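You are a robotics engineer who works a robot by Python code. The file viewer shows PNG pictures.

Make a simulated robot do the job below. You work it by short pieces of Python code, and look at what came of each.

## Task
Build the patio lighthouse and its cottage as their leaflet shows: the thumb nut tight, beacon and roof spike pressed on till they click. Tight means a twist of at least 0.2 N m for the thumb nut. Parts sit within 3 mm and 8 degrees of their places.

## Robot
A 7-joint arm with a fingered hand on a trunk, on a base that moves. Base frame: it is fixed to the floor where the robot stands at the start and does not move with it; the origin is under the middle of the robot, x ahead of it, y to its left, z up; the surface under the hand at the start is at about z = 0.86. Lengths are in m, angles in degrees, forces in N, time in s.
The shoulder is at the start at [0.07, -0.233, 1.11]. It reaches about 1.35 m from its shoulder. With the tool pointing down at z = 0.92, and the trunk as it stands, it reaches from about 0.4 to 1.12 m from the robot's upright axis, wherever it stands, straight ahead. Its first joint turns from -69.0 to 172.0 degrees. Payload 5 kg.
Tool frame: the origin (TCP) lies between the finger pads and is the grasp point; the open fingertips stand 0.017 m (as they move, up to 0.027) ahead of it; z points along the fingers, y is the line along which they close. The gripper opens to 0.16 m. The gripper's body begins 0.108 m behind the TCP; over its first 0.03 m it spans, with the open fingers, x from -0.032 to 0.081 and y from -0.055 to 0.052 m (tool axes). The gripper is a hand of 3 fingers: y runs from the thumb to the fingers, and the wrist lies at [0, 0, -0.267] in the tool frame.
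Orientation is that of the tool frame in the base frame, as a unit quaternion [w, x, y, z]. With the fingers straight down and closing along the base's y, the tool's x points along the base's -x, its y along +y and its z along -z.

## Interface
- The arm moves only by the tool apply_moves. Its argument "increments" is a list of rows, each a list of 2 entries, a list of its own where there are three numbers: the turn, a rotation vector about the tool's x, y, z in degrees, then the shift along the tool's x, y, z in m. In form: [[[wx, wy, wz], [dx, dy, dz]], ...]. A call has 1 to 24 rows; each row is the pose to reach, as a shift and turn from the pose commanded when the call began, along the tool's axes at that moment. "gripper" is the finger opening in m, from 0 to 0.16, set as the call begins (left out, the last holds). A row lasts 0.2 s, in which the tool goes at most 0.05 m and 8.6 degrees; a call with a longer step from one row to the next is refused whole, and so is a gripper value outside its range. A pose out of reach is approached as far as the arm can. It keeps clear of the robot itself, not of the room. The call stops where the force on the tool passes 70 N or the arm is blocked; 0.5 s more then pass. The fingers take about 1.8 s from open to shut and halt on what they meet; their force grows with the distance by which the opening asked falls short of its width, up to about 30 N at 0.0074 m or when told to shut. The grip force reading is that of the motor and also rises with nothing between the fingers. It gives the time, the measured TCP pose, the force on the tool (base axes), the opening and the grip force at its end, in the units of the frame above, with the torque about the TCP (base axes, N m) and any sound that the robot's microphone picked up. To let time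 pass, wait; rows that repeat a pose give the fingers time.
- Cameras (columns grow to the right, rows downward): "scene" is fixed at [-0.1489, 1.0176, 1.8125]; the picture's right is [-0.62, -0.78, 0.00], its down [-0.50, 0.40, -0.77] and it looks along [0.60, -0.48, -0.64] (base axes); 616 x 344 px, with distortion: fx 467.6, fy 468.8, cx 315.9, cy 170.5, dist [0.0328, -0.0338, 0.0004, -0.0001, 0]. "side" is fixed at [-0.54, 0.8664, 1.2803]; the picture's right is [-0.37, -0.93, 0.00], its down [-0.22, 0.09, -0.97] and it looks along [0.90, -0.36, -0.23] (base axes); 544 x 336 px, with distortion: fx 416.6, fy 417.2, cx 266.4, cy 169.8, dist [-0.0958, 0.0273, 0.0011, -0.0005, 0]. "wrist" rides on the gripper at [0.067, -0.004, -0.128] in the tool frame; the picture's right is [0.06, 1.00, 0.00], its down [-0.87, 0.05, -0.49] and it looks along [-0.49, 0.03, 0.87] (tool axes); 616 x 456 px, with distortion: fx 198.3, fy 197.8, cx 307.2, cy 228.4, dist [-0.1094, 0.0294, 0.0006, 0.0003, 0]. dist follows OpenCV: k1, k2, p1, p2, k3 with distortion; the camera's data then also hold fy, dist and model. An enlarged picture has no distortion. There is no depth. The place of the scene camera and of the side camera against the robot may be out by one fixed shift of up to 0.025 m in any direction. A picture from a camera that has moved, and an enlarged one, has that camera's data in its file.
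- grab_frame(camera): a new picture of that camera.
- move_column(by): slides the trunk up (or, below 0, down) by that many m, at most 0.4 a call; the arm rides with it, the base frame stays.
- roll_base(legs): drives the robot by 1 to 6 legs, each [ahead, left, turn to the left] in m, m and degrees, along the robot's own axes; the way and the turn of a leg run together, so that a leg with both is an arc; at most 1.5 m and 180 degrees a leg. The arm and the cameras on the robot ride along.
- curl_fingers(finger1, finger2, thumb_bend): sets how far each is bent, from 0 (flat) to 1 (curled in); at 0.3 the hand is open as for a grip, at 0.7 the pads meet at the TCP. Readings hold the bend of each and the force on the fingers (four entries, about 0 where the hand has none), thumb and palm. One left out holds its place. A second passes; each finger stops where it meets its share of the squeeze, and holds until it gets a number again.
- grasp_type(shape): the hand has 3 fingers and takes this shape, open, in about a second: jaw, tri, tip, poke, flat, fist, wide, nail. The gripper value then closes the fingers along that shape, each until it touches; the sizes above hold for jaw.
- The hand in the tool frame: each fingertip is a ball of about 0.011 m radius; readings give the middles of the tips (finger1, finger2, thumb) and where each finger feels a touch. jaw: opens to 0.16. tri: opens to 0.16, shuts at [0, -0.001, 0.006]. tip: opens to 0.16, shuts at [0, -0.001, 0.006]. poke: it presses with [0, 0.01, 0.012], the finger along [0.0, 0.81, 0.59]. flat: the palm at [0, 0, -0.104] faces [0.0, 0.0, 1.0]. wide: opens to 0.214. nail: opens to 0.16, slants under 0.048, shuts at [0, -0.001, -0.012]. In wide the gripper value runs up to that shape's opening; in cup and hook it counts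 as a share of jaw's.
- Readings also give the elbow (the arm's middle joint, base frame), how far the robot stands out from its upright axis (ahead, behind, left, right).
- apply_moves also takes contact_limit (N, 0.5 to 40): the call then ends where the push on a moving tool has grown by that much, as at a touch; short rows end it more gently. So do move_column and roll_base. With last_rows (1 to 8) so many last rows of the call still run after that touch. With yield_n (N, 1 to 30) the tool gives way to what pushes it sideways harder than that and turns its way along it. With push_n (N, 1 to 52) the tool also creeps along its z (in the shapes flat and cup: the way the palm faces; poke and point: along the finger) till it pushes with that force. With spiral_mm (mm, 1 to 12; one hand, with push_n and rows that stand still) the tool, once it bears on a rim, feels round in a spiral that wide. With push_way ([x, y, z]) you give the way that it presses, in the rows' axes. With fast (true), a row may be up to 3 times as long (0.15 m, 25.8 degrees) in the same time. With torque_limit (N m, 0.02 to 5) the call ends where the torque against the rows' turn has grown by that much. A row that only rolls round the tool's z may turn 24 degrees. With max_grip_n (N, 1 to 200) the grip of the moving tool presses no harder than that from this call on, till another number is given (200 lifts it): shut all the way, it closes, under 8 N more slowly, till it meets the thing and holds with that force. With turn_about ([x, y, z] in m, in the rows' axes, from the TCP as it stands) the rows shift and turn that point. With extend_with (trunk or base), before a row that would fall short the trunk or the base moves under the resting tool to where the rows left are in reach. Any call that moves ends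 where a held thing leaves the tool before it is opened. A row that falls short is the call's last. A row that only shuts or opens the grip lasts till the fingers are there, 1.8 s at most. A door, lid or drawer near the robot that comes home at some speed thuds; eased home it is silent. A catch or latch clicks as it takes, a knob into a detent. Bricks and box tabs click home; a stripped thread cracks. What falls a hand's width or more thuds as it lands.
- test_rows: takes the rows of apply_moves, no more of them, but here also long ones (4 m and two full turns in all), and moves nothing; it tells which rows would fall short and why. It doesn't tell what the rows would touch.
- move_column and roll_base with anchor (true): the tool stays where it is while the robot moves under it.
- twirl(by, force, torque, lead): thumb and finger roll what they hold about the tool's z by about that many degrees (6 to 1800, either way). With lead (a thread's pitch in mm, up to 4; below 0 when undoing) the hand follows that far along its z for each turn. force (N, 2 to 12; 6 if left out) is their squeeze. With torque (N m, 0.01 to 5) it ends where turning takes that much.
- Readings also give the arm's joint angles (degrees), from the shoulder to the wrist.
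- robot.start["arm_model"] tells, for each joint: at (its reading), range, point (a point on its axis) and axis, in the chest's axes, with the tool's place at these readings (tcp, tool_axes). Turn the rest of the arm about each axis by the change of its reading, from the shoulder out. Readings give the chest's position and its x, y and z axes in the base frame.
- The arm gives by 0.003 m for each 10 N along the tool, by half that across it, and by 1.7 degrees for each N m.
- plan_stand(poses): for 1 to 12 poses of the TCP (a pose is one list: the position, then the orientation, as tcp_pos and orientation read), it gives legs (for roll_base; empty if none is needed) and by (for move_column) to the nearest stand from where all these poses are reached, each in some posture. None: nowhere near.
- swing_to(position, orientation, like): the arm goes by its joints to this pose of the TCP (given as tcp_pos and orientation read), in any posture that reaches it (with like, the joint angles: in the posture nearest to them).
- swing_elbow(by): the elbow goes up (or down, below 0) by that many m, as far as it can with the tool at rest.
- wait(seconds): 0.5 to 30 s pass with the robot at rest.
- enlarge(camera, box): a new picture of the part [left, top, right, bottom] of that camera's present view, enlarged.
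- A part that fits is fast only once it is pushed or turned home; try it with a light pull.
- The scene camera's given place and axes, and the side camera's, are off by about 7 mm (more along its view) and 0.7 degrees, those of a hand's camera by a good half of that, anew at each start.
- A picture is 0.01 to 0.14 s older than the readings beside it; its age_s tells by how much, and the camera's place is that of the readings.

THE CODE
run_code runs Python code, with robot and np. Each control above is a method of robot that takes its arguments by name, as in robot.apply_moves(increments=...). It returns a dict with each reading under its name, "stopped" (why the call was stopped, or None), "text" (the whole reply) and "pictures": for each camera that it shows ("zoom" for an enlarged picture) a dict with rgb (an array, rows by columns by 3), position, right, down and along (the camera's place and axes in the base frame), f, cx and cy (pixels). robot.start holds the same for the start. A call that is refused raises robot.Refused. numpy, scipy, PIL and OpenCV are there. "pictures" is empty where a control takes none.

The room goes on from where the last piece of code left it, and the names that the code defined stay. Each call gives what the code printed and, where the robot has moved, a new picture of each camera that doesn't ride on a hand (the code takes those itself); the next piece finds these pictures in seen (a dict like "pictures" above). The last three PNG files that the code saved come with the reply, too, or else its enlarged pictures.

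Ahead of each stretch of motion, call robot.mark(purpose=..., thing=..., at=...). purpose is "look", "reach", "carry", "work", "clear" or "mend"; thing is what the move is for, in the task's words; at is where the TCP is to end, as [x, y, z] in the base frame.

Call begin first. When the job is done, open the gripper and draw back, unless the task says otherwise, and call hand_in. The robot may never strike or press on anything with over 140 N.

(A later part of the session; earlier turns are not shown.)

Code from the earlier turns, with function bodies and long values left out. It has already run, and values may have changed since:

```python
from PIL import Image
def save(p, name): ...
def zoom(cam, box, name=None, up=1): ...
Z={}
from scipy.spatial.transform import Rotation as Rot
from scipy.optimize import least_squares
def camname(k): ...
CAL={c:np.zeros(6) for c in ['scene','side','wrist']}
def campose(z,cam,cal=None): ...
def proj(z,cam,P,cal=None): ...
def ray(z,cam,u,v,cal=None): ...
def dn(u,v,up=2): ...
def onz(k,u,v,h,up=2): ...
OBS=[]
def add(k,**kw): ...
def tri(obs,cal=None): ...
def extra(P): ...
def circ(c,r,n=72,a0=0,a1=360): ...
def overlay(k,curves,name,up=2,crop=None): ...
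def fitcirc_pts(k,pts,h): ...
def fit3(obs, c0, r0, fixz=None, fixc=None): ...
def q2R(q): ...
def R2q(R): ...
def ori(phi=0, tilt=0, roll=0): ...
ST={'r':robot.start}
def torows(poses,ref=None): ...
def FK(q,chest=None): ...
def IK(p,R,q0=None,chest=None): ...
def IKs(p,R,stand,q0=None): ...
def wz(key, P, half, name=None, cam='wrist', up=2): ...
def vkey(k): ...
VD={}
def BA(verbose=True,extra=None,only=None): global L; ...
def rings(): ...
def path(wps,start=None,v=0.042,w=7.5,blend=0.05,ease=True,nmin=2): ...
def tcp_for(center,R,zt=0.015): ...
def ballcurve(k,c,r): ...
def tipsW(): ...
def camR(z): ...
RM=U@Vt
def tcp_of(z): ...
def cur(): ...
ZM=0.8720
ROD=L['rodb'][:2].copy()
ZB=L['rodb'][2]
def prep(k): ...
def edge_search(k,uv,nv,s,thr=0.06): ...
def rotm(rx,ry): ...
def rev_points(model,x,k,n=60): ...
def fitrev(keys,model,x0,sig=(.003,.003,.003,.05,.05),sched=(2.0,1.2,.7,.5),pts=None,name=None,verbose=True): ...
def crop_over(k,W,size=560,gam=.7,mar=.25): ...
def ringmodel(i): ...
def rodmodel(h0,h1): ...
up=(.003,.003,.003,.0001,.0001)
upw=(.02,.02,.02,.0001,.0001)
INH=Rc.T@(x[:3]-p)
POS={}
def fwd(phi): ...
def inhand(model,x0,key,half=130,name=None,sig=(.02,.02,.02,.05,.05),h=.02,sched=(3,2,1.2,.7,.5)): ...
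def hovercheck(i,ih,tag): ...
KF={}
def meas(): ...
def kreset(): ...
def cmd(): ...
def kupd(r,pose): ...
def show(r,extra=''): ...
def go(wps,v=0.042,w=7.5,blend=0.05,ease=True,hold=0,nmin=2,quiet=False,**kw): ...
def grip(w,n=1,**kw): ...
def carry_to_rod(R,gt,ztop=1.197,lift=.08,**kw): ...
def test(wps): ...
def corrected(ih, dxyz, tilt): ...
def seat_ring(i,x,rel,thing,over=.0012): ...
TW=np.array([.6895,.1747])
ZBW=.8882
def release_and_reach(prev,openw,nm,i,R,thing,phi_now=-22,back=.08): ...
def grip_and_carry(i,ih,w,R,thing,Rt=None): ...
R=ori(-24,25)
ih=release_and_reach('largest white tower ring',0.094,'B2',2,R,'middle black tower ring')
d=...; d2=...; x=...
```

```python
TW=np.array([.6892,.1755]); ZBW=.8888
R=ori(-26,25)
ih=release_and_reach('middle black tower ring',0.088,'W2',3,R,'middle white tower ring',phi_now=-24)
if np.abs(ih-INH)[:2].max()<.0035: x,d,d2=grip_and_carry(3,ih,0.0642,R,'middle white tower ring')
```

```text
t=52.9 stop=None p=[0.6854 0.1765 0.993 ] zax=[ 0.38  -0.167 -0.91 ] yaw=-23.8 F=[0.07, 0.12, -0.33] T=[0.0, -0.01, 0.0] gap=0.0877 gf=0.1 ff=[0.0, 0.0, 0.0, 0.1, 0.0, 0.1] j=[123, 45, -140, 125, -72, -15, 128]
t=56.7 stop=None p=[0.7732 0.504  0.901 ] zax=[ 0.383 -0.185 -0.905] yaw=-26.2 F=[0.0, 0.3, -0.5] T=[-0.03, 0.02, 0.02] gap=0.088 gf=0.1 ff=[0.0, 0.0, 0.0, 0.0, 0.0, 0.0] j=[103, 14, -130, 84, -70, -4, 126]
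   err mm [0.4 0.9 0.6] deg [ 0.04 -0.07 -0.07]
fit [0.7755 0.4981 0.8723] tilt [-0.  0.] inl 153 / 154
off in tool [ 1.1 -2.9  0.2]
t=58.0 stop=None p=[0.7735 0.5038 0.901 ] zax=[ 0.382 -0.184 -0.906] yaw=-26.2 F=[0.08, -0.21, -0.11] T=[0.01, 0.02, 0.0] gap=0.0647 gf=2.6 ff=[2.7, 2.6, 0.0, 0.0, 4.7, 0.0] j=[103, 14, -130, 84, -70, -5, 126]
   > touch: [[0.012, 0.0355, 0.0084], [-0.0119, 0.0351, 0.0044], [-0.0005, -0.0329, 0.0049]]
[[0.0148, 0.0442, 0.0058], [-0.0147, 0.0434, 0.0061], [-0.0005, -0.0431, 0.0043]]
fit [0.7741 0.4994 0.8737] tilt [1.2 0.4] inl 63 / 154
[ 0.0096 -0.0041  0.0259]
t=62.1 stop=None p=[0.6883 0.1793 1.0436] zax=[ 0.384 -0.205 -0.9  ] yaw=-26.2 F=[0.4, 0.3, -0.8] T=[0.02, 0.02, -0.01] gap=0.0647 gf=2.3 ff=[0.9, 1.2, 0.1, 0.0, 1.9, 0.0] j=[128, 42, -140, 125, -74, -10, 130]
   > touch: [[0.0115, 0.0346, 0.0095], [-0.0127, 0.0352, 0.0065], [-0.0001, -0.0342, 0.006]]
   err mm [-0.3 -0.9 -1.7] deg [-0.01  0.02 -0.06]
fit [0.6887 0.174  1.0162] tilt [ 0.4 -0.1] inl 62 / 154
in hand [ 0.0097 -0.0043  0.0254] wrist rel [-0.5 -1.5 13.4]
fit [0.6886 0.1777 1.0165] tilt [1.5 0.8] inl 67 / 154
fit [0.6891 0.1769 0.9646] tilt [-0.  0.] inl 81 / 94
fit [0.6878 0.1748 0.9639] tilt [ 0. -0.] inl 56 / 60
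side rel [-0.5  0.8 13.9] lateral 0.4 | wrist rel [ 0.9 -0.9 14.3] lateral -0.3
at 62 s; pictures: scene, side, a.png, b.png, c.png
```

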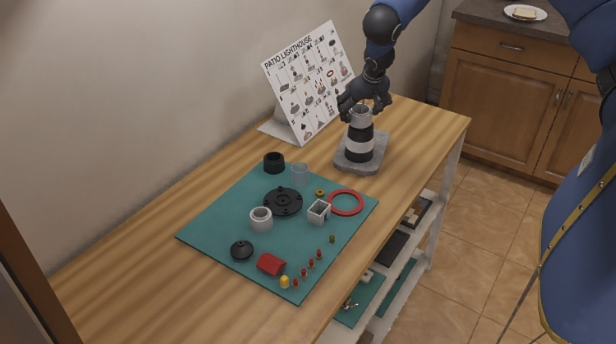

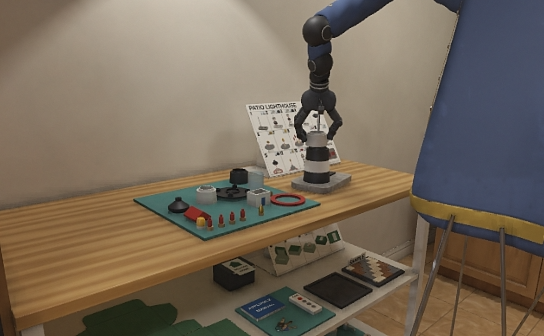

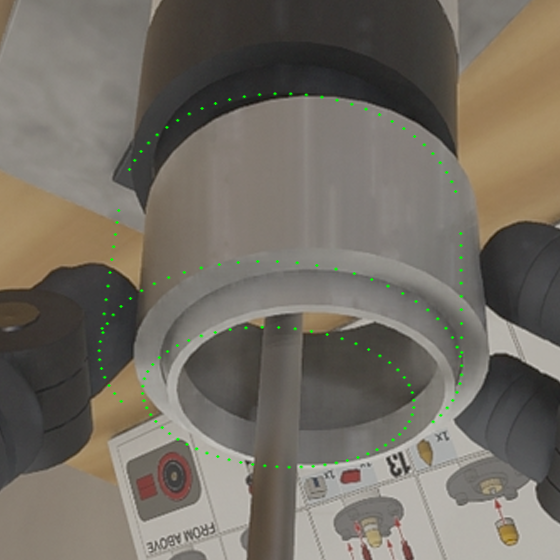

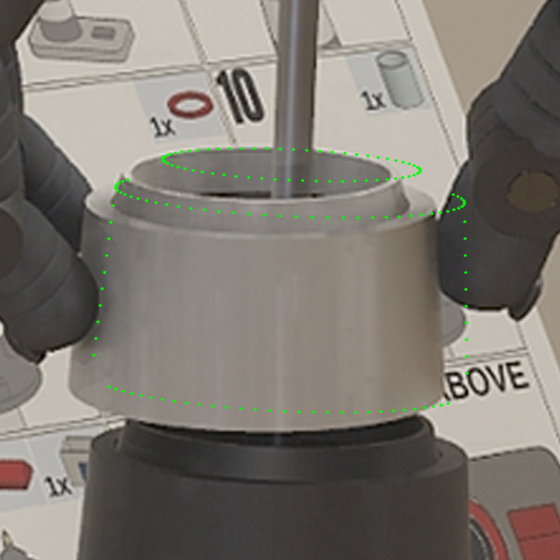

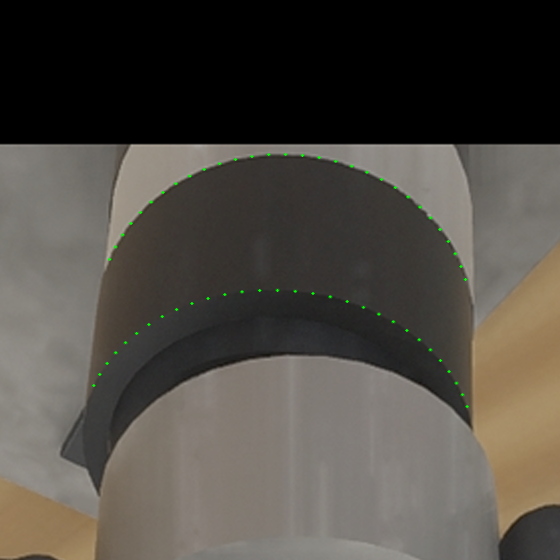

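```python
SC={}
def score(keys,model,x,pts=None,tol=.35):
    n=0;N=0
    for k in keys:
        P,T=(pts or rev_points)(model,x,k); Rm=rotm(x[3],x[4]); W=P@Rm.T+x[:3]
        uv=proj(Z[k],camname(k),W); t=proj(Z[k],camname(k),W+T@Rm.T*1e-4)-uv; t/=np.linalg.norm(t,axis=1)[:,None]; nv=np.c_[-t[:,1],t[:,0]]
        cp,Rc=campose(Z[k],camname(k)); ppm=Z[k]['f']/((x[:3]-cp)@Rc[:,2])/1000
        d,ok=edge_search(k,uv,nv,max(1.5,.6*ppm),thr=.12); n+=(ok&(np.abs(d)<max(.6,tol*ppm))).sum(); N+=len(P)
    return n/N
def fitms(keys,model,x0,sig=(.02,.02,.02,.05,.05),spread=.004,name=None,sched=(2.5,1.5,1,.6,.5),pts=None):
    x0=np.r_[x0,np.zeros(5-len(x0))]; cp,Rc=campose(Z[keys[0]],camname(keys[0])); best=None
    for a,b in [(0,0),(1,0),(-1,0),(0,1),(0,-1),(1,1),(1,-1),(-1,1),(-1,-1)]:
        s=x0.copy(); s[:3]+=(Rc[:,0]*a+Rc[:,1]*b*.7)*spread*(np.array(sig[:3])>.0011)
        try: x=fitrev(keys,model,s,sig=sig,sched=sched,verbose=False,pts=pts)
        except Exception as e: continue
        sc=score(keys,model,x,pts)
        if best is None or sc>best[0]: best=(sc,x)
        if sc>.88: break
    x=best[1]; SC['last']=best[0]; print('fit',keys,x[:3].round(4),'tilt',np.degrees(x[3:]).round(1),'score',round(best[0],2))
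    if name:
        ims=[crop_over(k,(pts or rev_points)(model,x,k)[0]@rotm(x[3],x[4]).T+x[:3]) for k in keys]; IM[name]=np.hstack(ims)
        if name.endswith('.png'): Image.fromarray(IM[name]).save(name)
    return x
IM={}
def sheet(names,fn='a.png'): Image.fromarray(np.hstack([IM[n] for n in names])).save(fn)
def inhand(model,x0,key,half=130,name=None,sig=(.02,.02,.02,.05,.05),h=.02,spread=.004):
    wz(key,np.array(x0[:3])+[0,0,h],half,None); x=fitms([key],model,x0,sig=sig,name=name,spread=spread); p,Rc=cur()
    return Rc.T@(x[:3]-p), x
def hovercheck(i,ih,tag):
    p,Rc=cur(); ih2,x=inhand(ringmodel(i),p+Rc@ih,'w'+tag,name='1'); print('in hand',ih2,'by cmd, from axis',((cmd()[0]+cmd()[1]@ih2-[*TW,ZBW+.038*i])*1000).round(1))
    wz('d'+tag,[*ROD,ZB+.038*i+.02],45,None,cam='side')
    x2=fitms(['d'+tag],ringmodel(i),np.r_[cmd()[0]+cmd()[1]@ih2+[0,.0005,.0005],x[3:]],sig=(.0012,.0012,.003,.05,.05),name='2',spread=.002)
    xw=fitms(['w'+tag],[ringmodel(i-1)[0],('c',.0437-.003*(i-1),.038,'near')],np.r_[TW,ZBW+.038*(i-1)]+p-cmd()[0],sig=(.003,.003,.001,.0001,.0001),name='3',spread=.002)
    d=(x2[:3]-[.6892,.1760,ZB+.038*i])*1000; d2=(x[:3]-xw[:3]-[0,0,.038])*1000
    print('side vs rod',d.round(1),'lateral',round(d[:2]@[.488,.873],1),'| wrist vs ring below',d2.round(1),'lateral',round(d2[:2]@[.488,.873],1)); sheet('123')
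    return x,d,d2
def seat_ring(i,x,rel,thing,over=.001):
    p,Rc=cur(); ih=Rc.T@(x[:3]-p); rel=np.array(rel)/1000
    a=corrected(ih,[-rel[0],-rel[1],-rel[2]+.009],x[3:]); b=corrected(ih,[-rel[0],-rel[1],-rel[2]-over],x[3:])
    robot.mark(purpose='carry',thing=thing,at=b[0].tolist())
    r=go([a,b],v=.005,blend=.002,contact_limit=4)
    wz('dchk',[*ROD,ZB+.038*i+.01],45,None,cam='side')
    x2=fitms(['dchk'],ringmodel(i),[.6892,.1760,ZB+.038*i],sig=(.0007,.0007,.003,.05,.05),name='1',spread=.002); print('seated z err',round((x2[2]-ZB-.038*i)*1000,1),'lateral',round((x2[:2]-[.6892,.1760])@[488,873],1))
    ih2,xx=inhand(ringmodel(i),cur()[0]+cur()[1]@ih,'wchk',name='2'); print('ih',ih2,'axis by cmd',cmd()[0]+cmd()[1]@ih2); sheet('12')
x,d,d2=hovercheck(3,INH+[0,.002,0],'h')
```

```text
fit ['wh'] [0.6939 0.1769 1.0134] tilt [-2.5 -2.3] score 0.95
in hand [0.0078 0.0007 0.0293] by cmd, from axis [ 4.5  2.  12. ]
fit ['dh'] [0.6937 0.1802 1.0148] tilt [-2.5 -2.4] score 0.94
fit ['wh'] [0.6879 0.1748 0.9635] tilt [ 0. -0.] score 0.85
side vs rod [ 4.5  4.2 11.3] lateral 5.9 | wrist vs ring below [ 6.   2.2 11.9] lateral 4.8
at 62 s; pictures: a.png
```

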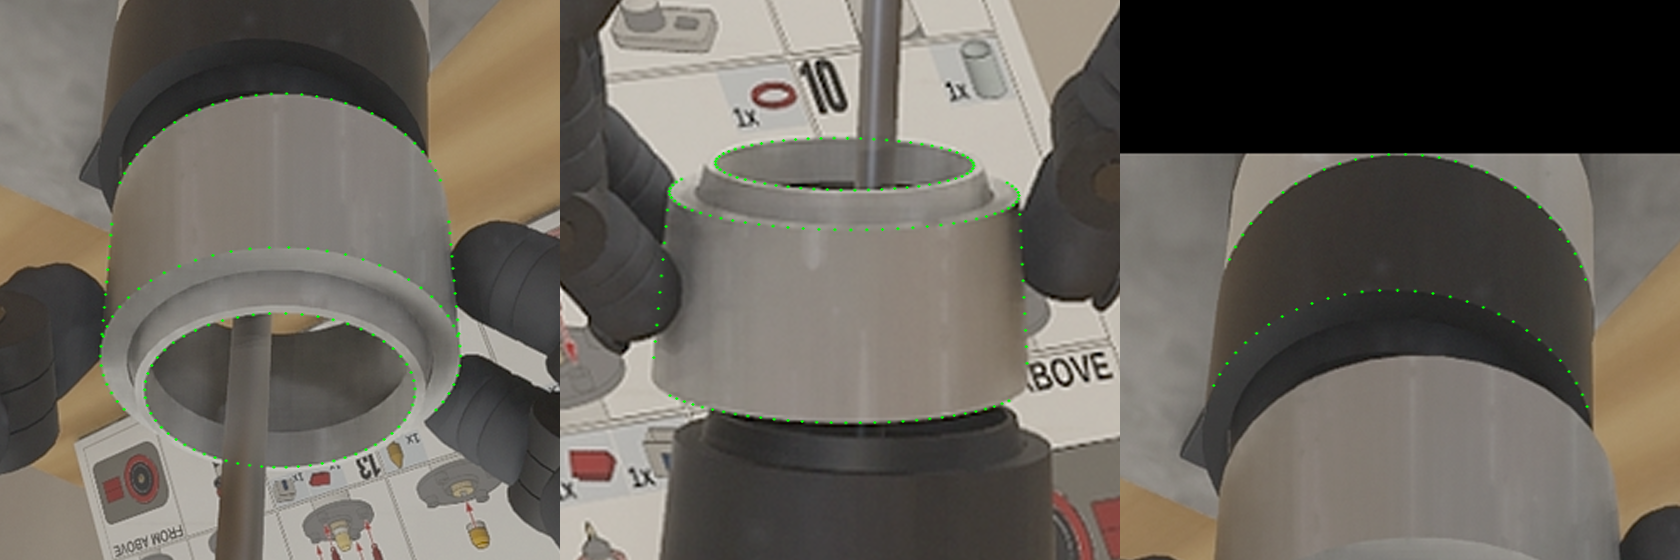

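```python
seat_ring(3,x,[5.7,2.9,11.6],'middle white tower ring')
```

```text
t=63.5 stop=None p=[0.6849 0.1751 1.034 ] zax=[ 0.349 -0.165 -0.923] yaw=-25.7 F=[0.2, 0.2, -0.7] T=[-0.01, 0.04, -0.02] gap=0.0647 gf=1.8 ff=[1.1, 1.1, 0.0, 0.0, 1.9, 0.0] j=[127, 45, -140, 125, -73, -9, 128]
   > touch: [[0.0125, 0.0353, 0.0096], [-0.0124, 0.0352, 0.0059], [0.0003, -0.0345, 0.0059]]
   err mm [ 0.4 -0.2  0.8] deg [-0.04  0.02  0.08]
fit ['dchk'] [0.6893 0.1763 1.0043] tilt [0.  0.1] score 0.88
seated z err 0.9 lateral 0.3
fit ['wchk'] [0.6894 0.1742 1.0041] tilt [-0.1  0.1] score 0.93
ih [0.0079 0.0007 0.0293] axis by cmd [0.6883 0.1744 1.0029]
at 63 s; pictures: scene, side, a.png
```

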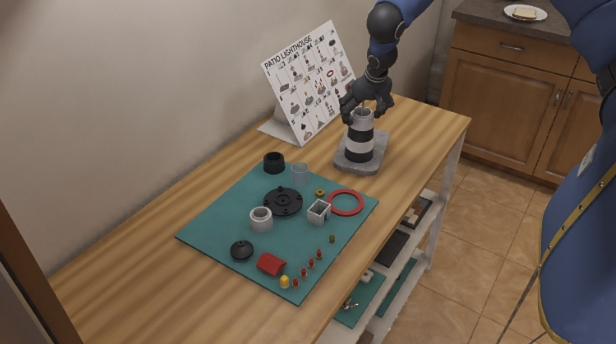

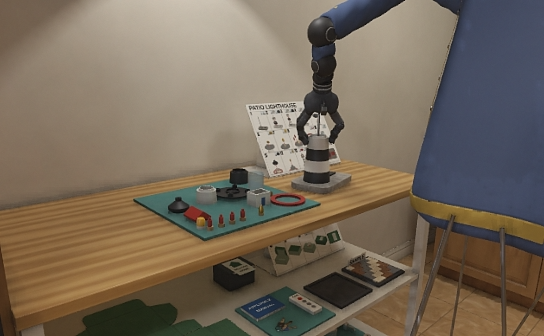

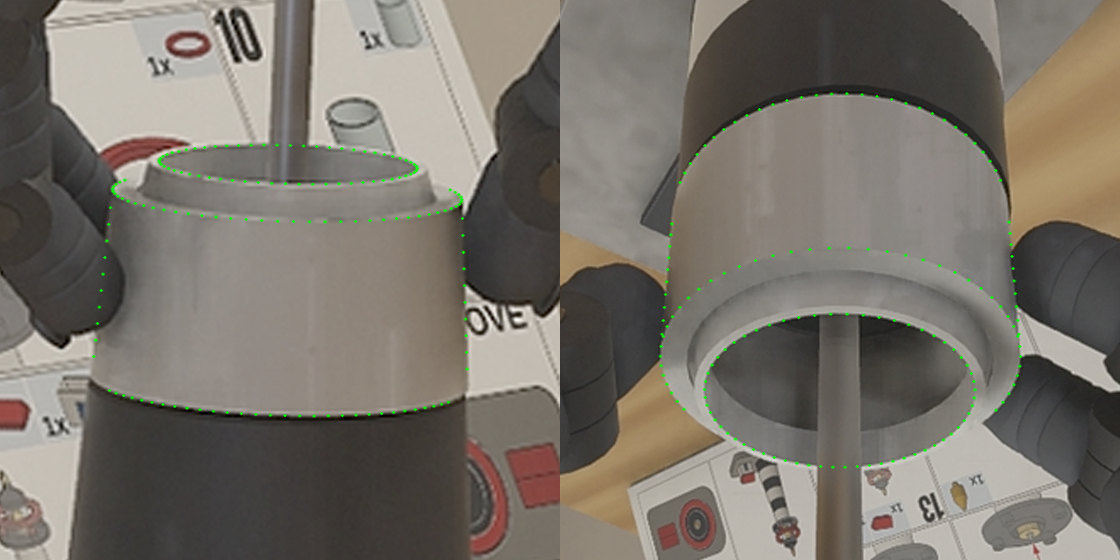

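```python
p,Rc=cmd(); go([(p-[0,0,.0015],Rc)],v=.005,nmin=1,ease=False)
INH=np.array([.0075,-.0003,.0277]); TW=np.array([.6888,.1748])
def grip_and_carry(i,ih,w,R,thing,Rt=None):
    r=grip(w); print(r['fingertips'])
    assert min(r['finger forces'][:2])>.5 and r['finger forces'][4]>1
    p,Rc=cur(); ih,x=inhand(ringmodel(i),p+Rc@ih,'wg'); print(ih); assert SC['last']>.65
    Rt=R if Rt is None else Rt
    gt=np.array([*TW,ZBW+.038*i])-Rt@ih
    robot.mark(purpose='carry',thing=thing,at=gt.tolist())
    r=carry_to_rod(Rt,gt+[0,0,.017])
    return hovercheck(i,ih,'h')
R=ori(-26,25)
ih=release_and_reach('middle white tower ring',0.082,'B3',4,R,'small black tower ring',phi_now=-26)
if np.abs(ih-INH)[:2].max()<.0035: x,d,d2=grip_and_carry(4,ih,0.0578,R,'small black tower ring')
```

```text
t=63.9 stop=None p=[0.6838 0.1755 1.0314] zax=[ 0.349 -0.165 -0.922] yaw=-25.8 F=[0.4, 0.1, -0.3] T=[0.02, 0.03, 0.02] gap=0.0647 gf=1.4 ff=[1.1, 1.1, 0.0, 0.0, 1.9, 0.1] j=[127, 45, -140, 125, -73, -10, 128]
   > touch: [[0.0118, 0.0349, 0.0087], [-0.0117, 0.0352, 0.0056], [0.0003, -0.0335, 0.0059]]
   err mm [-0.2  0.  -0. ] deg [-0.03  0.    0.04]
t=65.1 stop=None p=[0.6839 0.1755 1.0317] zax=[ 0.349 -0.165 -0.922] yaw=-25.8 F=[0.09, 0.16, -0.01] T=[-0.01, 0.03, 0.0] gap=0.0819 gf=0.1 ff=[0.0, 0.0, 0.1, 0.0, 0.0, 0.0] j=[127, 45, -140, 125, -73, -10, 128]
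t=68.6 stop=None p=[0.8127 0.4194 0.9008] zax=[ 0.379 -0.187 -0.907] yaw=-25.9 F=[-0.1, 0.0, -0.2] T=[0.01, -0.01, 0.0] gap=0.0819 gf=0.1 ff=[0.0, 0.0, 0.1, 0.0, 0.0, 0.0] j=[104, 22, -130, 88, -69, -8, 121]
   err mm [ 0.2 -0.4  0.5] deg [-0.04  0.03  0.03]
fit ['wp'] [0.815  0.416  0.8717] tilt [-0. -0.] score 0.92
off in tool [ 1.5 -1.   0. ]
t=69.9 stop=None p=[0.8131 0.4192 0.9008] zax=[ 0.378 -0.186 -0.907] yaw=-25.9 F=[0.13, 0.19, 0.0] T=[0.01, 0.0, 0.01] gap=0.0592 gf=6.8 ff=[4.3, 4.1, 0.0, 0.0, 8.0, 0.0] j=[104, 22, -130, 88, -69, -8, 121]
   > touch: [[0.0137, 0.0324, 0.0076], [-0.0125, 0.0301, 0.0057], [0.0, -0.0323, 0.0061]]
[[0.0146, 0.0412, 0.0064], [-0.0139, 0.0396, 0.0058], [0.0001, -0.0407, 0.0055]]
fit ['wg'] [0.8158 0.4178 0.8718] tilt [-0.5 -0.1] score 0.9
[0.0094 0.0007 0.0274]
t=73.6 stop=None p=[0.6848 0.1777 1.0853] zax=[ 0.379 -0.188 -0.906] yaw=-26.1 F=[0.2, -0.7, -0.8] T=[0.0, 0.0, -0.02] gap=0.0593 gf=6.0 ff=[3.1, 3.1, 0.0, 0.0, 6.1, 0.0] j=[132, 44, -139, 126, -75, -6, 129]
   > touch: [[0.0141, 0.0324, 0.0068], [-0.012, 0.0311, 0.0062], [0.0, -0.0319, 0.0063]]
   err mm [-0.6  1.4 -0.8] deg [-0.03  0.   -0.04]
fit ['wh'] [0.6882 0.1764 1.0562] tilt [-0.6 -0.4] score 0.86
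in hand [0.0093 0.0005 0.0275] by cmd, from axis [-0.5  1.  16.2]
fit ['dh'] [0.6891 0.1782 1.0572] tilt [-0.3 -0.1] score 0.85
fit ['wh'] [0.6873 0.1747 1.0021] tilt [-0.  0.] score 0.97
side vs rod [-0.1  2.2 15.8] lateral 1.9 | wrist vs ring below [ 0.9  1.7 16.1] lateral 1.9
at 74 s; pictures: scene, side, a.png
```

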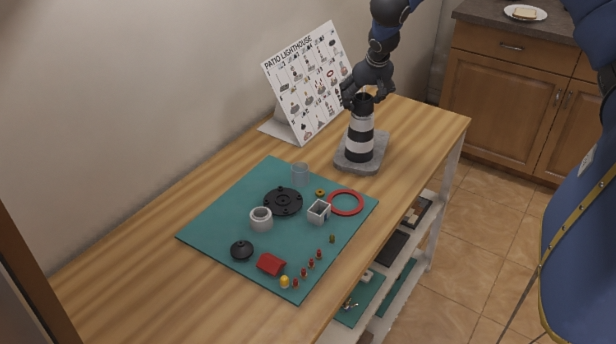

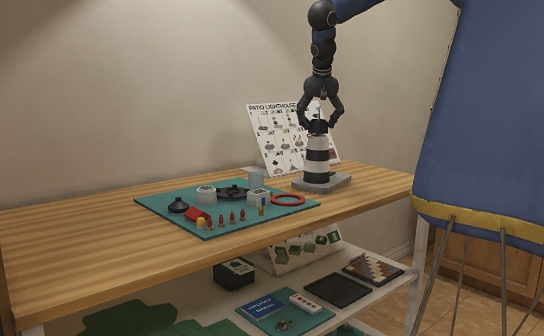

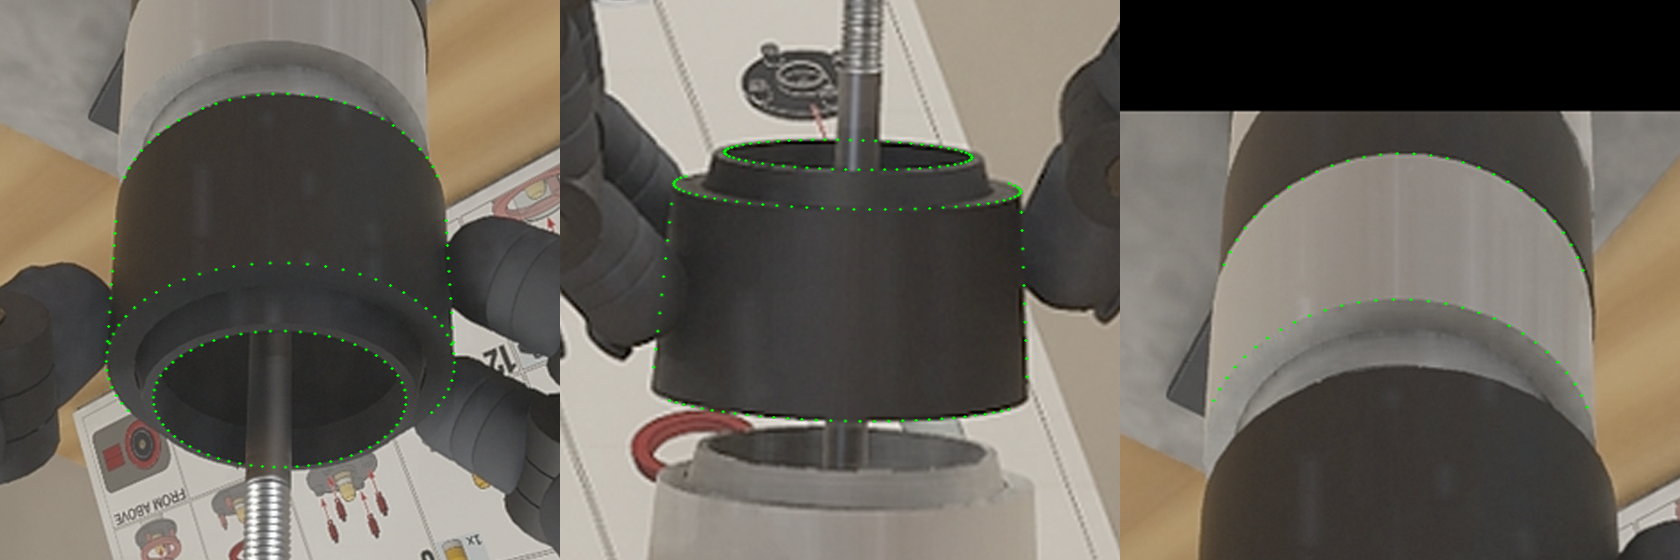

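```python
seat_ring(4,x,[0.8,1.7,16.0],'small black tower ring',over=.0013)
p,Rc=cmd()
for ph in (-35,0):
    test([(p+[0,0,.06]-fwd(-26)*.08,Rc),([.636,.58,1.0],ori(-40,0)),([.636,.58,.9],ori(-40,0)),([.636,.58,1.0],ori(-40,0)),([.68,.28,1.2],ori(ph,0)),([*TW,1.2],ori(ph,0)),([*TW,1.1],ori(ph,0))])
```

```text
t=75.1 stop=None p=[0.6847 0.174  1.0688] zax=[ 0.376 -0.175 -0.91 ] yaw=-26.1 F=[-0.2, 0.5, 2.1] T=[-0.05, 0.0, 0.0] gap=0.0593 gf=6.9 ff=[3.3, 3.2, 0.0, 0.0, 6.3, 0.1] j=[131, 45, -140, 127, -74, -8, 129]
   > touch: [[0.0149, 0.0323, 0.0068], [-0.0132, 0.0314, 0.0062], [0.0001, -0.0317, 0.0058]]
   err mm [ 0.  -0.3  0.1] deg [ 0.03 -0.05 -0.02]
fit ['dchk'] [0.6891 0.1753 1.0408] tilt [-0.  -0.2] score 0.88
seated z err -0.7 lateral -0.7
fit ['wchk'] [0.6882 0.173  1.0398] tilt [-0.1 -0.2] score 0.82
ih [0.0092 0.0005 0.0273] axis by cmd [0.6876 0.1738 1.04  ]
every row is in reach
fingertips at the last pose, as now bent (base frame): [[0.699, 0.217, 1.094], [0.723, 0.199, 1.094], [0.664, 0.141, 1.095]]
every row is in reach
fingertips at the last pose, as now bent (base frame): [[0.673, 0.216, 1.094], [0.703, 0.215, 1.094], [0.688, 0.134, 1.095]]
at 75 s; pictures: scene, side, a.png
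```

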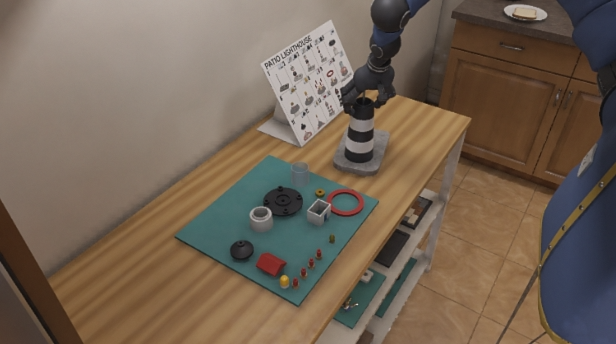

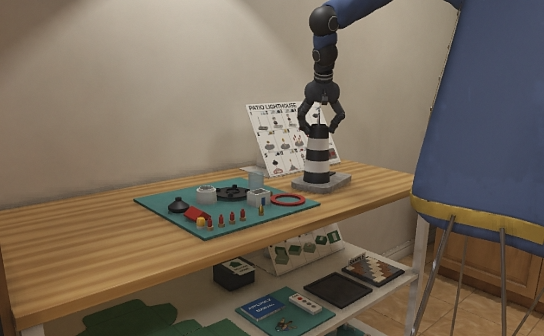

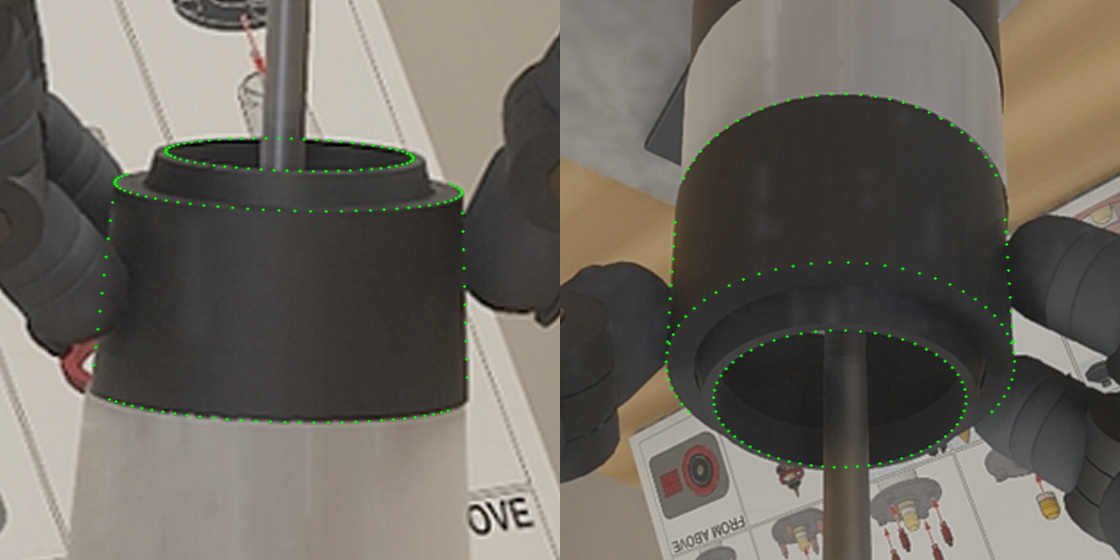

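```python
CAL_OLD={k:v.copy() for k,v in CAL.items()}; L_OLD={k:v.copy() for k,v in L.items()}
WPRI=CAL['wrist'][:3]+RM.T@np.array([.0038,.0009,0])
import inspect
def BA(verbose=True,extra=None,only=None):
    global L
    names=sorted({o[1] for o in OBS if len({vkey(p[0]) for p in OBS if p[1]==o[1]})>1})
    P0=[tri([(k,u,v) for k,n,u,v in OBS if n==m]) for m in names]
    cams=['scene','side','wrist']
    obs=[o for o in OBS if o[1] in names]
    views=sorted({vkey(o[0]) for o in obs if o[0][0]=='w'})
    nP=len(names)*3
    x0=np.r_[np.concatenate([CAL[c] for c in cams]),np.zeros(3),np.ravel(P0),np.zeros(6*len(views))]
    keys=sorted({o[0] for o in obs}); grp={k:([names.index(o[1]) for o in obs if o[0]==k],np.array([o[2:] for o in obs if o[0]==k])) for k in keys}
    obs=[o for k in keys for o in obs if o[0]==k]
    def res(x):
        cal={c:x[6*i:6*i+6] for i,c in enumerate(cams)}; sh=x[18:21]; PP=x[21:21+nP].reshape(-1,3); vd=x[21+nP:].reshape(-1,6)
        r=[]
        for k in keys:
            c=cal if k[0]!='w' else {'wrist':cal['wrist']+vd[views.index(vkey(k))]}
            r+=list(((proj(Z[k],camname(k),PP[grp[k][0]],c)-grp[k][1])/0.5).ravel())
        for c,k in (('scene','s1'),('side','d1')):
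            R=np.array([Z[k]['right'],Z[k]['down'],Z[k]['along']]).T
            r+=list((cal[c][:3]-R.T@sh)/np.array([.004,.004,.007]))+list(cal[c][3:]/np.radians(.45))
        r+=list(RM@(cal['wrist'][:3]-WPRI)/np.array([.0002,.0002,.001]))+list(cal['wrist'][3:]/np.radians(.3))+list(sh/.012)
        r+=list((vd/np.r_[[.0011]*3,[np.radians(.12)]*3]).ravel())
        if extra: r+=list(extra(dict(zip(names,PP))))
        return np.array(r)
    s=least_squares(res,x0,loss='soft_l1',f_scale=3,x_scale=0.001)
    for i,c in enumerate(cams): CAL[c]=s.x[6*i:6*i+6]
    L=dict(zip(names,s.x[21:21+nP].reshape(-1,3)))
    for v,d in zip(views,s.x[21+nP:].reshape(-1,6)): VD[v]=d
    for c in cams: print(c,CAL[c][:3]*1000,np.degrees(CAL[c][3:]))
    for v in views: print(np.array(v),(VD[v][:3]*1000).round(2),np.degrees(VD[v][3:]).round(2))
    r=res(s.x)[:2*len(obs)].reshape(-1,2)*.5; print('rms',np.sqrt((r**2).mean()))
BA(extra=extra)
for n in ('rodb','rodt','gO','nut','p1','p4','roofh','spike','mFR','plFL'): print(n,L[n],((L[n]-L_OLD[n])*1000).round(1))
p,Rc=cur(); x=fitms(['wchk'],ringmodel(4),[.685,.175,1.04]); ih=Rc.T@(x[:3]-p); print(ih, cmd()[0]+cmd()[1]@ih)
x=fitms(['dchk'],ringmodel(4),[*L['rodb'][:2],1.04],sig=(.0007,.0007,.003,.05,.05))
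```

```text
scene [ 3.6022 11.6466 -2.1077] [-0.1485 -0.1686 -0.7584]
side [ 1.1632 15.5052 -4.8074] [-0.2858  0.294  -0.6079]
wrist [-2.7047 -3.6371 -4.3179] [-0.5326 -0.1397 -0.0142]
[0.3538 0.626  1.4744] [0.77 1.01 0.42] [ 0.04 -0.04  0.01]
[0.5858 0.7403 1.0581] [-0.99  0.53 -0.88] [ 0.01  0.06 -0.06]
[0.6124 0.1457 1.2257] [-0.14 -0.68  0.56] [-0.09 -0.01 -0.06]
[0.6124 0.146  1.4746] [-0.34  0.39  0.4 ] [-0.04 -0.03  0.11]
rms 0.38959747531953687
rodb [0.687  0.176  0.8885] [-3.3  0.6 -1. ]
rodt [0.687  0.1761 1.1458] [-3.3  0.7 -0.7]
gO [0.6603 0.4911 0.8857] [-3.3  0.9 -0.8]
nut [0.6273 0.3819 0.8828] [-3.4  0.8 -0.8]
p1 [0.4441 0.5312 0.9044] [-3.6  0.9 -0.6]
p4 [0.409  0.6298 0.9043] [-3.6  1.  -0.5]
roofh [0.5775 0.6769 0.9102] [-3.4  1.1 -0.6]
spike [0.4662 0.4699 0.9005] [-3.5  0.9 -0.6]
mFR [0.5039 0.2613 0.871 ] [-3.5  0.7 -0.8]
plFL [0.7166 0.1039 0.8951] [-3.2  0.6 -1.2]
fit ['wchk'] [0.6856 0.1753 1.0384] tilt [-0.1 -0.3] score 0.82
[0.0128 0.0014 0.0272] [0.6849 0.1761 1.0386]
fit ['dchk'] [0.6855 0.176  1.04  ] tilt [ 0.  -0.1] score 0.88
at 75 s; pictures: none, as the robot has not moved
```

```python
ZM=.8713; ZB=.8886; ZBW=.8878; ROD=L['rodb'][:2].copy(); RS=np.array([.6859,.1767]); TW=np.array([.6855,.1760])
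POS['W3']=fitrev(['s1','d4','d5','w8'],ringmodel(5),[.6327,.5825,ZM],sig=up)[:3]
def hovercheck(i,ih,tag):
    p,Rc=cur(); ih2,x=inhand(ringmodel(i),p+Rc@ih,'w'+tag,name='1'); print('in hand',ih2,'by cmd, from axis',((cmd()[0]+cmd()[1]@ih2-[*TW,ZBW+.038*i])*1000).round(1))
    wz('d'+tag,[*ROD,ZB+.038*i+.02],45,None,cam='side')
    x2=fitms(['d'+tag],ringmodel(i),np.r_[cmd()[0]+cmd()[1]@ih2+[0,.0005,.0005],x[3:]],sig=(.0012,.0012,.003,.05,.05),name='2',spread=.002)
    wz('s'+tag,[*ROD,ZB+.038*i+.02],50,None,cam='scene')
    x3=fitms(['s'+tag,'d'+tag],ringmodel(i),x2,sig=(.003,.003,.003,.05,.05),spread=.002)
    xb=fitms(['s'+tag,'d'+tag],ringmodel(i-1)[:2]+ringmodel(i-1)[3:],[*RS,ZB+.038*(i-1)],sig=(.003,.003,.001,.0001,.0001),name='3',spread=.002)
    d=(x2[:3]-[*RS,ZB+.038*i])*1000; d2=(x3[:3]-xb[:3]-[0,0,.038])*1000
    print('side vs rod',d.round(1),'lateral',round(d[:2]@[.488,.873],1),'| fixed vs ring below',d2.round(1),'lateral',round(d2[:2]@[.488,.873],1)); sheet('12'); sheet('3','b.png')
    return x,d,d2
def seat_ring(i,x,rel,thing,over=.0012):
    p,Rc=cur(); ih=Rc.T@(x[:3]-p); rel=np.array(rel)/1000
    a=corrected(ih,[-rel[0],-rel[1],-rel[2]+.009],x[3:]); b=corrected(ih,[-rel[0],-rel[1],-rel[2]-over],x[3:])
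    robot.mark(purpose='carry',thing=thing,at=b[0].tolist())
    r=go([a,b],v=.005,blend=.002,contact_limit=4)
    wz('dchk',[*ROD,ZB+.038*i+.01],45,None,cam='side')
    x2=fitms(['dchk'],ringmodel(i),[*RS,ZB+.038*i],sig=(.0007,.0007,.003,.05,.05),name='1',spread=.002); print('seated z err',round((x2[2]-ZB-.038*i)*1000,1),'lateral',round((x2[:2]-RS)@[488,873],1))
    ih2,xx=inhand(ringmodel(i),cur()[0]+cur()[1]@ih,'wchk',name='2'); print('ih',ih2,'axis by cmd',cmd()[0]+cmd()[1]@ih2); sheet('12')
INH=np.array([0,.001,.0275])
R=ori(-40,0)
ih=release_and_reach('small black tower ring',0.076,'W3',5,R,'small white tower ring',phi_now=-26)
if np.abs(ih-INH)[:2].max()<.0035: x,d,d2=grip_and_carry(5,ih,0.0518,R,'small white tower ring',Rt=ori(-25,0))
```

```text
fit [0.6331 0.5821 0.8712] tilt [-0. -0.] inl 489 / 616
t=76.3 stop=None p=[0.6848 0.174  1.0684] zax=[ 0.375 -0.175 -0.911] yaw=-26.1 F=[-0.22, -0.01, 0.77] T=[0.01, 0.04, 0.0] gap=0.0758 gf=0.1 ff=[0.0, 0.0, 0.0, 0.0, 0.1, 0.0] j=[131, 45, -140, 127, -74, -8, 129]
t=80.1 stop=None p=[0.6326 0.5805 0.8989] zax=[-0.002  0.002 -1.   ] yaw=-39.9 F=[-0.2, 0.5, -0.1] T=[0.01, 0.01, -0.02] gap=0.0757 gf=0.1 ff=[0.1, 0.0, 0.1, 0.0, 0.0, 0.0] j=[102, 16, -123, 88, -61, 13, 142]
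   err mm [ 0.  -0.6  0.3] deg [0.04 0.04 0.04]
fit ['wp'] [0.6334 0.583  0.8723] tilt [-0. -0.] score 0.97
off in tool [ 1.6  1.4 -0.5]
t=81.6 stop=None p=[0.6333 0.58   0.8989] zax=[-0.002  0.003 -1.   ] yaw=-39.8 F=[0.01, 0.06, 0.21] T=[-0.03, 0.01, 0.03] gap=0.0525 gf=7.2 ff=[3.8, 4.5, 0.0, 0.0, 8.6, 0.0] j=[102, 16, -123, 88, -61, 13, 142]
   > touch: [[0.0121, 0.0296, 0.007], [-0.0117, 0.0292, 0.0072], [-0.0013, -0.0278, 0.0048]]
[[0.0146, 0.037, 0.0063], [-0.0148, 0.0363, 0.0061], [-0.0005, -0.0374, 0.0037]]
fit ['wg'] [0.6333 0.582  0.8722] tilt [-0.2 -0. ] score 0.96
[0.002  0.0021 0.0265]
t=85.9 stop=None p=[0.685  0.1726 1.1221] zax=[-0.002 -0.002 -1.   ] yaw=-25.3 F=[0.7, 0.5, -0.8] T=[-0.01, 0.01, 0.01] gap=0.0527 gf=4.1 ff=[1.9, 2.0, 0.0, 0.1, 3.6, 0.0] j=[134, 55, -134, 115, -75, 18, 109]
   > touch: [[0.011, 0.0288, 0.0065], [-0.0126, 0.0289, 0.0069], [0.0001, -0.0275, 0.0056]]
   err mm [-1.  -0.4  0.6] deg [-0.03  0.03 -0.09]
fit ['wh'] [0.6844 0.1746 1.0951] tilt [-0.8 -0.4] score 0.96
in hand [0.0017 0.0018 0.0271] by cmd, from axis [-0.9 -0.8 17. ]
fit ['dh'] [0.6846 0.1756 1.0943] tilt [-0.7 -0.4] score 0.9
fit ['sh', 'dh'] [0.6862 0.1746 1.0942] tilt [-0.9 -0.4] score 0.86
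fit ['sh', 'dh'] [0.6875 0.1749 1.0392] tilt [-0.  0.] score 0.88
side vs rod [-1.3 -1.1 15.7] lateral -1.6 | fixed vs ring below [-1.3 -0.3 16.9] lateral -0.9
at 86 s; pictures: scene, side, a.png, b.png
```

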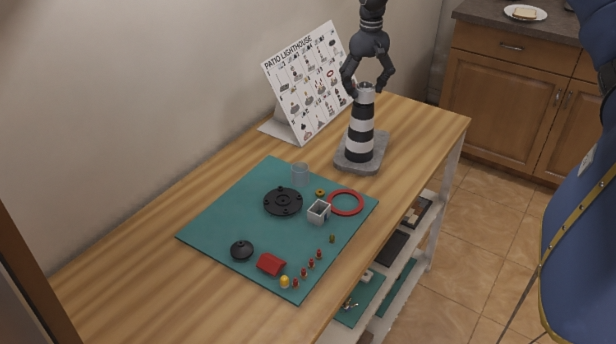

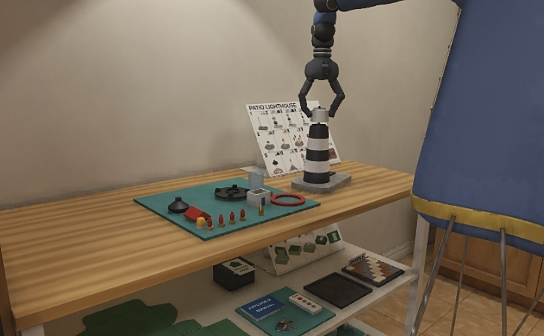

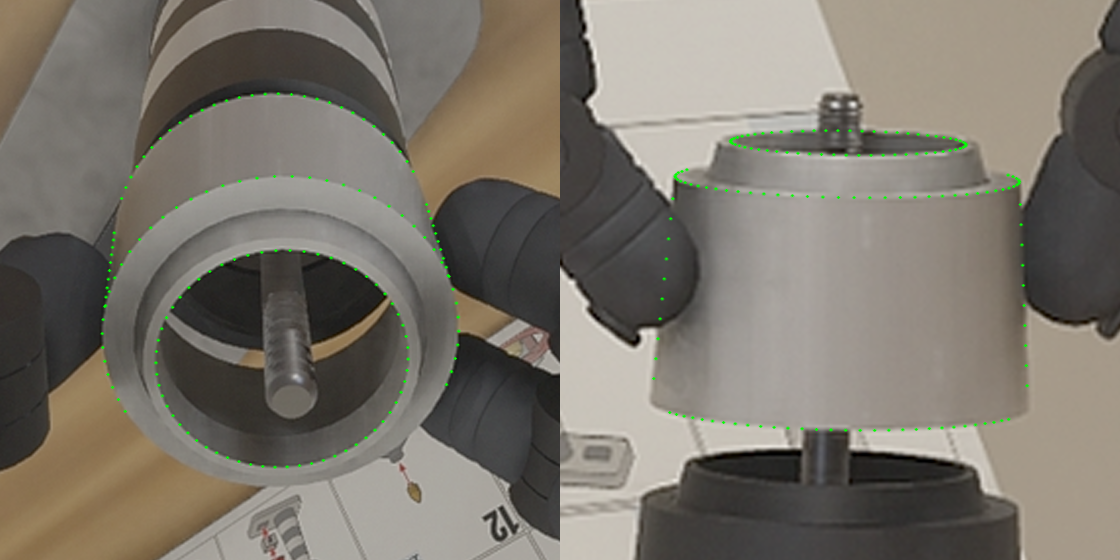

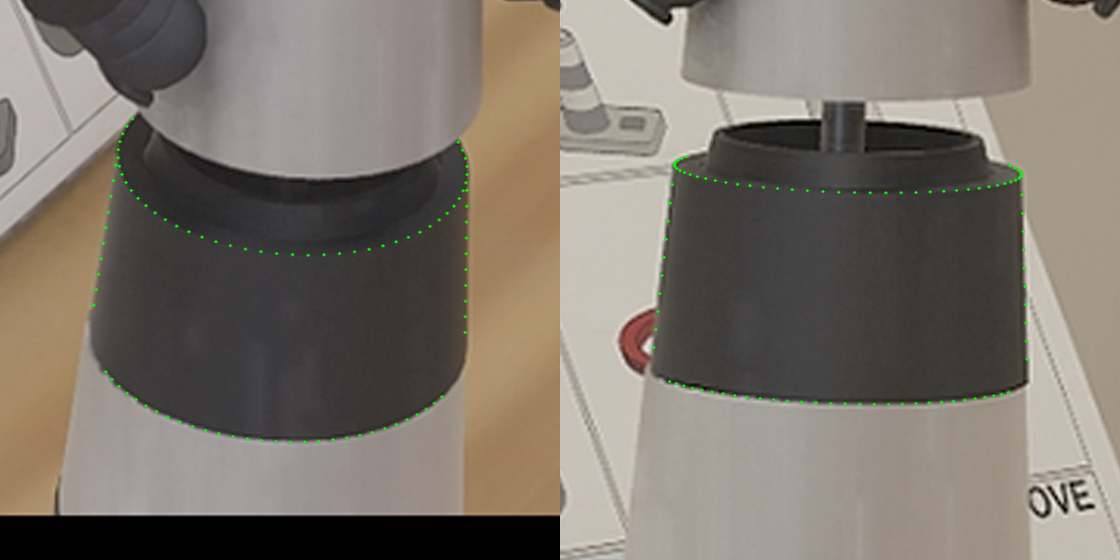

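```python
wz('wr',[*TW,1.14],52,None)
rodm=[('c',.00305,0,'all'),('s',.004,-.05,.004,-.003)]
xr=fitms(['wr'],rodm,np.r_[TW,1.1450]+cur()[0]-cmd()[0],sig=(.003,.003,.0012,.0001,.0001),name='b.png',spread=.0015,sched=(1.5,.8,.4,.25))
print('ring vs rod',((x[:2]-xr[:2])*1000).round(1), 'rod by cmd',xr[:3]-cur()[0]+cmd()[0])
rel=np.r_[((x[:2]-xr[:2])*1000+d[:2])/2,16.7]; print(rel)
if np.abs(rel[:2]).max()<2.5: seat_ring(5,x,rel,'small white tower ring')
```

```text
fit ['wr'] [0.6873 0.1755 1.1448] tilt [-0.  0.] score 0.95
ring vs rod [-2.9 -0.9] rod by cmd [0.6875 0.1761 1.1445]
[-2.092  -1.0111 16.7   ]
t=87.6 stop=None p=[0.6868 0.1745 1.1056] zax=[-0.003  0.012 -1.   ] yaw=-25.2 F=[0.2, 0.3, 2.6] T=[-0.05, 0.0, 0.01] gap=0.0533 gf=5.1 ff=[2.5, 2.2, 0.1, 0.0, 4.8, 0.0] j=[132, 55, -134, 115, -73, 17, 109]
   > touch: [[0.0114, 0.0296, 0.006], [-0.0125, 0.0294, 0.0068], [0.0, -0.0277, 0.0042]]
   err mm [-0.4  0.5  0.7] deg [-0.03 -0.06 -0.04]
fit ['dchk'] [0.6859 0.1775 1.0778] tilt [-0.2 -0.3] score 0.9
seated z err -0.8 lateral 0.7
fit ['wchk'] [0.6858 0.1771 1.0789] tilt [-0.1 -0. ] score 0.94
ih [0.0017 0.0017 0.0267] axis by cmd [0.6863 0.1765 1.078 ]
at 88 s; pictures: scene, side, b.png, a.png
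```

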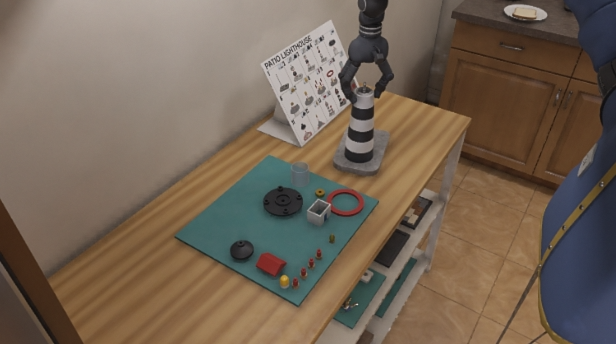

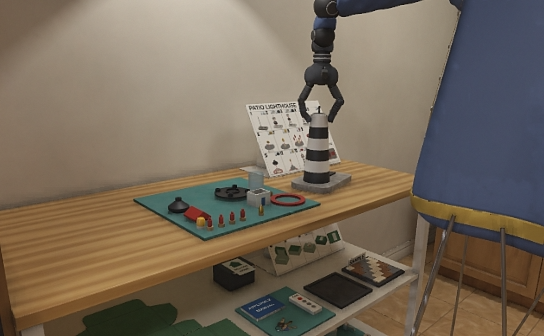

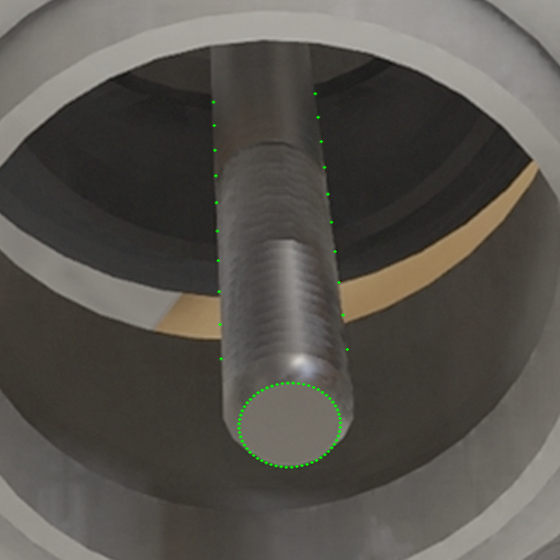

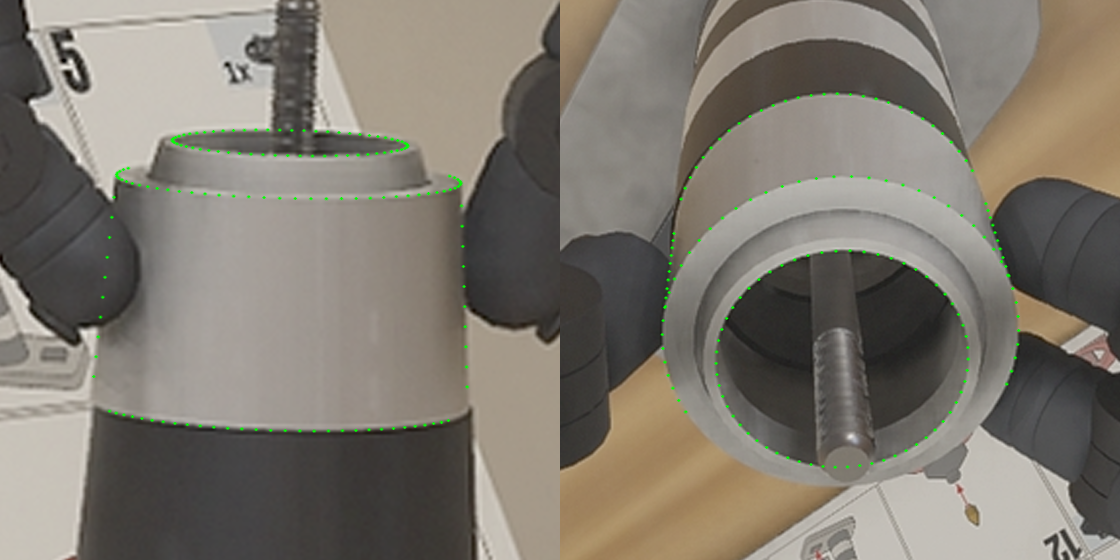

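```python
wz('wr',[*TW,1.14],52,None)
xr=fitms(['wr'],rodm,np.r_[TW+[.001,0],1.1450]+cur()[0]-cmd()[0],sig=(.003,.003,.0012,.0001,.0001),spread=.0015,sched=(1.5,.8,.4,.25)); print(xr[:3]-cur()[0]+cmd()[0])
save(robot.grab_frame(camera='wrist')['pictures']['wrist'],'a.png')
zoom('side',[252,126,312,160],'b.png',2)
wz('dg',[*L['gO'][:2],.885],45,'c.png',cam='side')
```

```text
fit ['wr'] [0.6877 0.1762 1.1447] tilt [-0.  0.] score 0.99
[0.6883 0.1756 1.1437]
at 88 s; pictures: a.png, b.png, c.png
```

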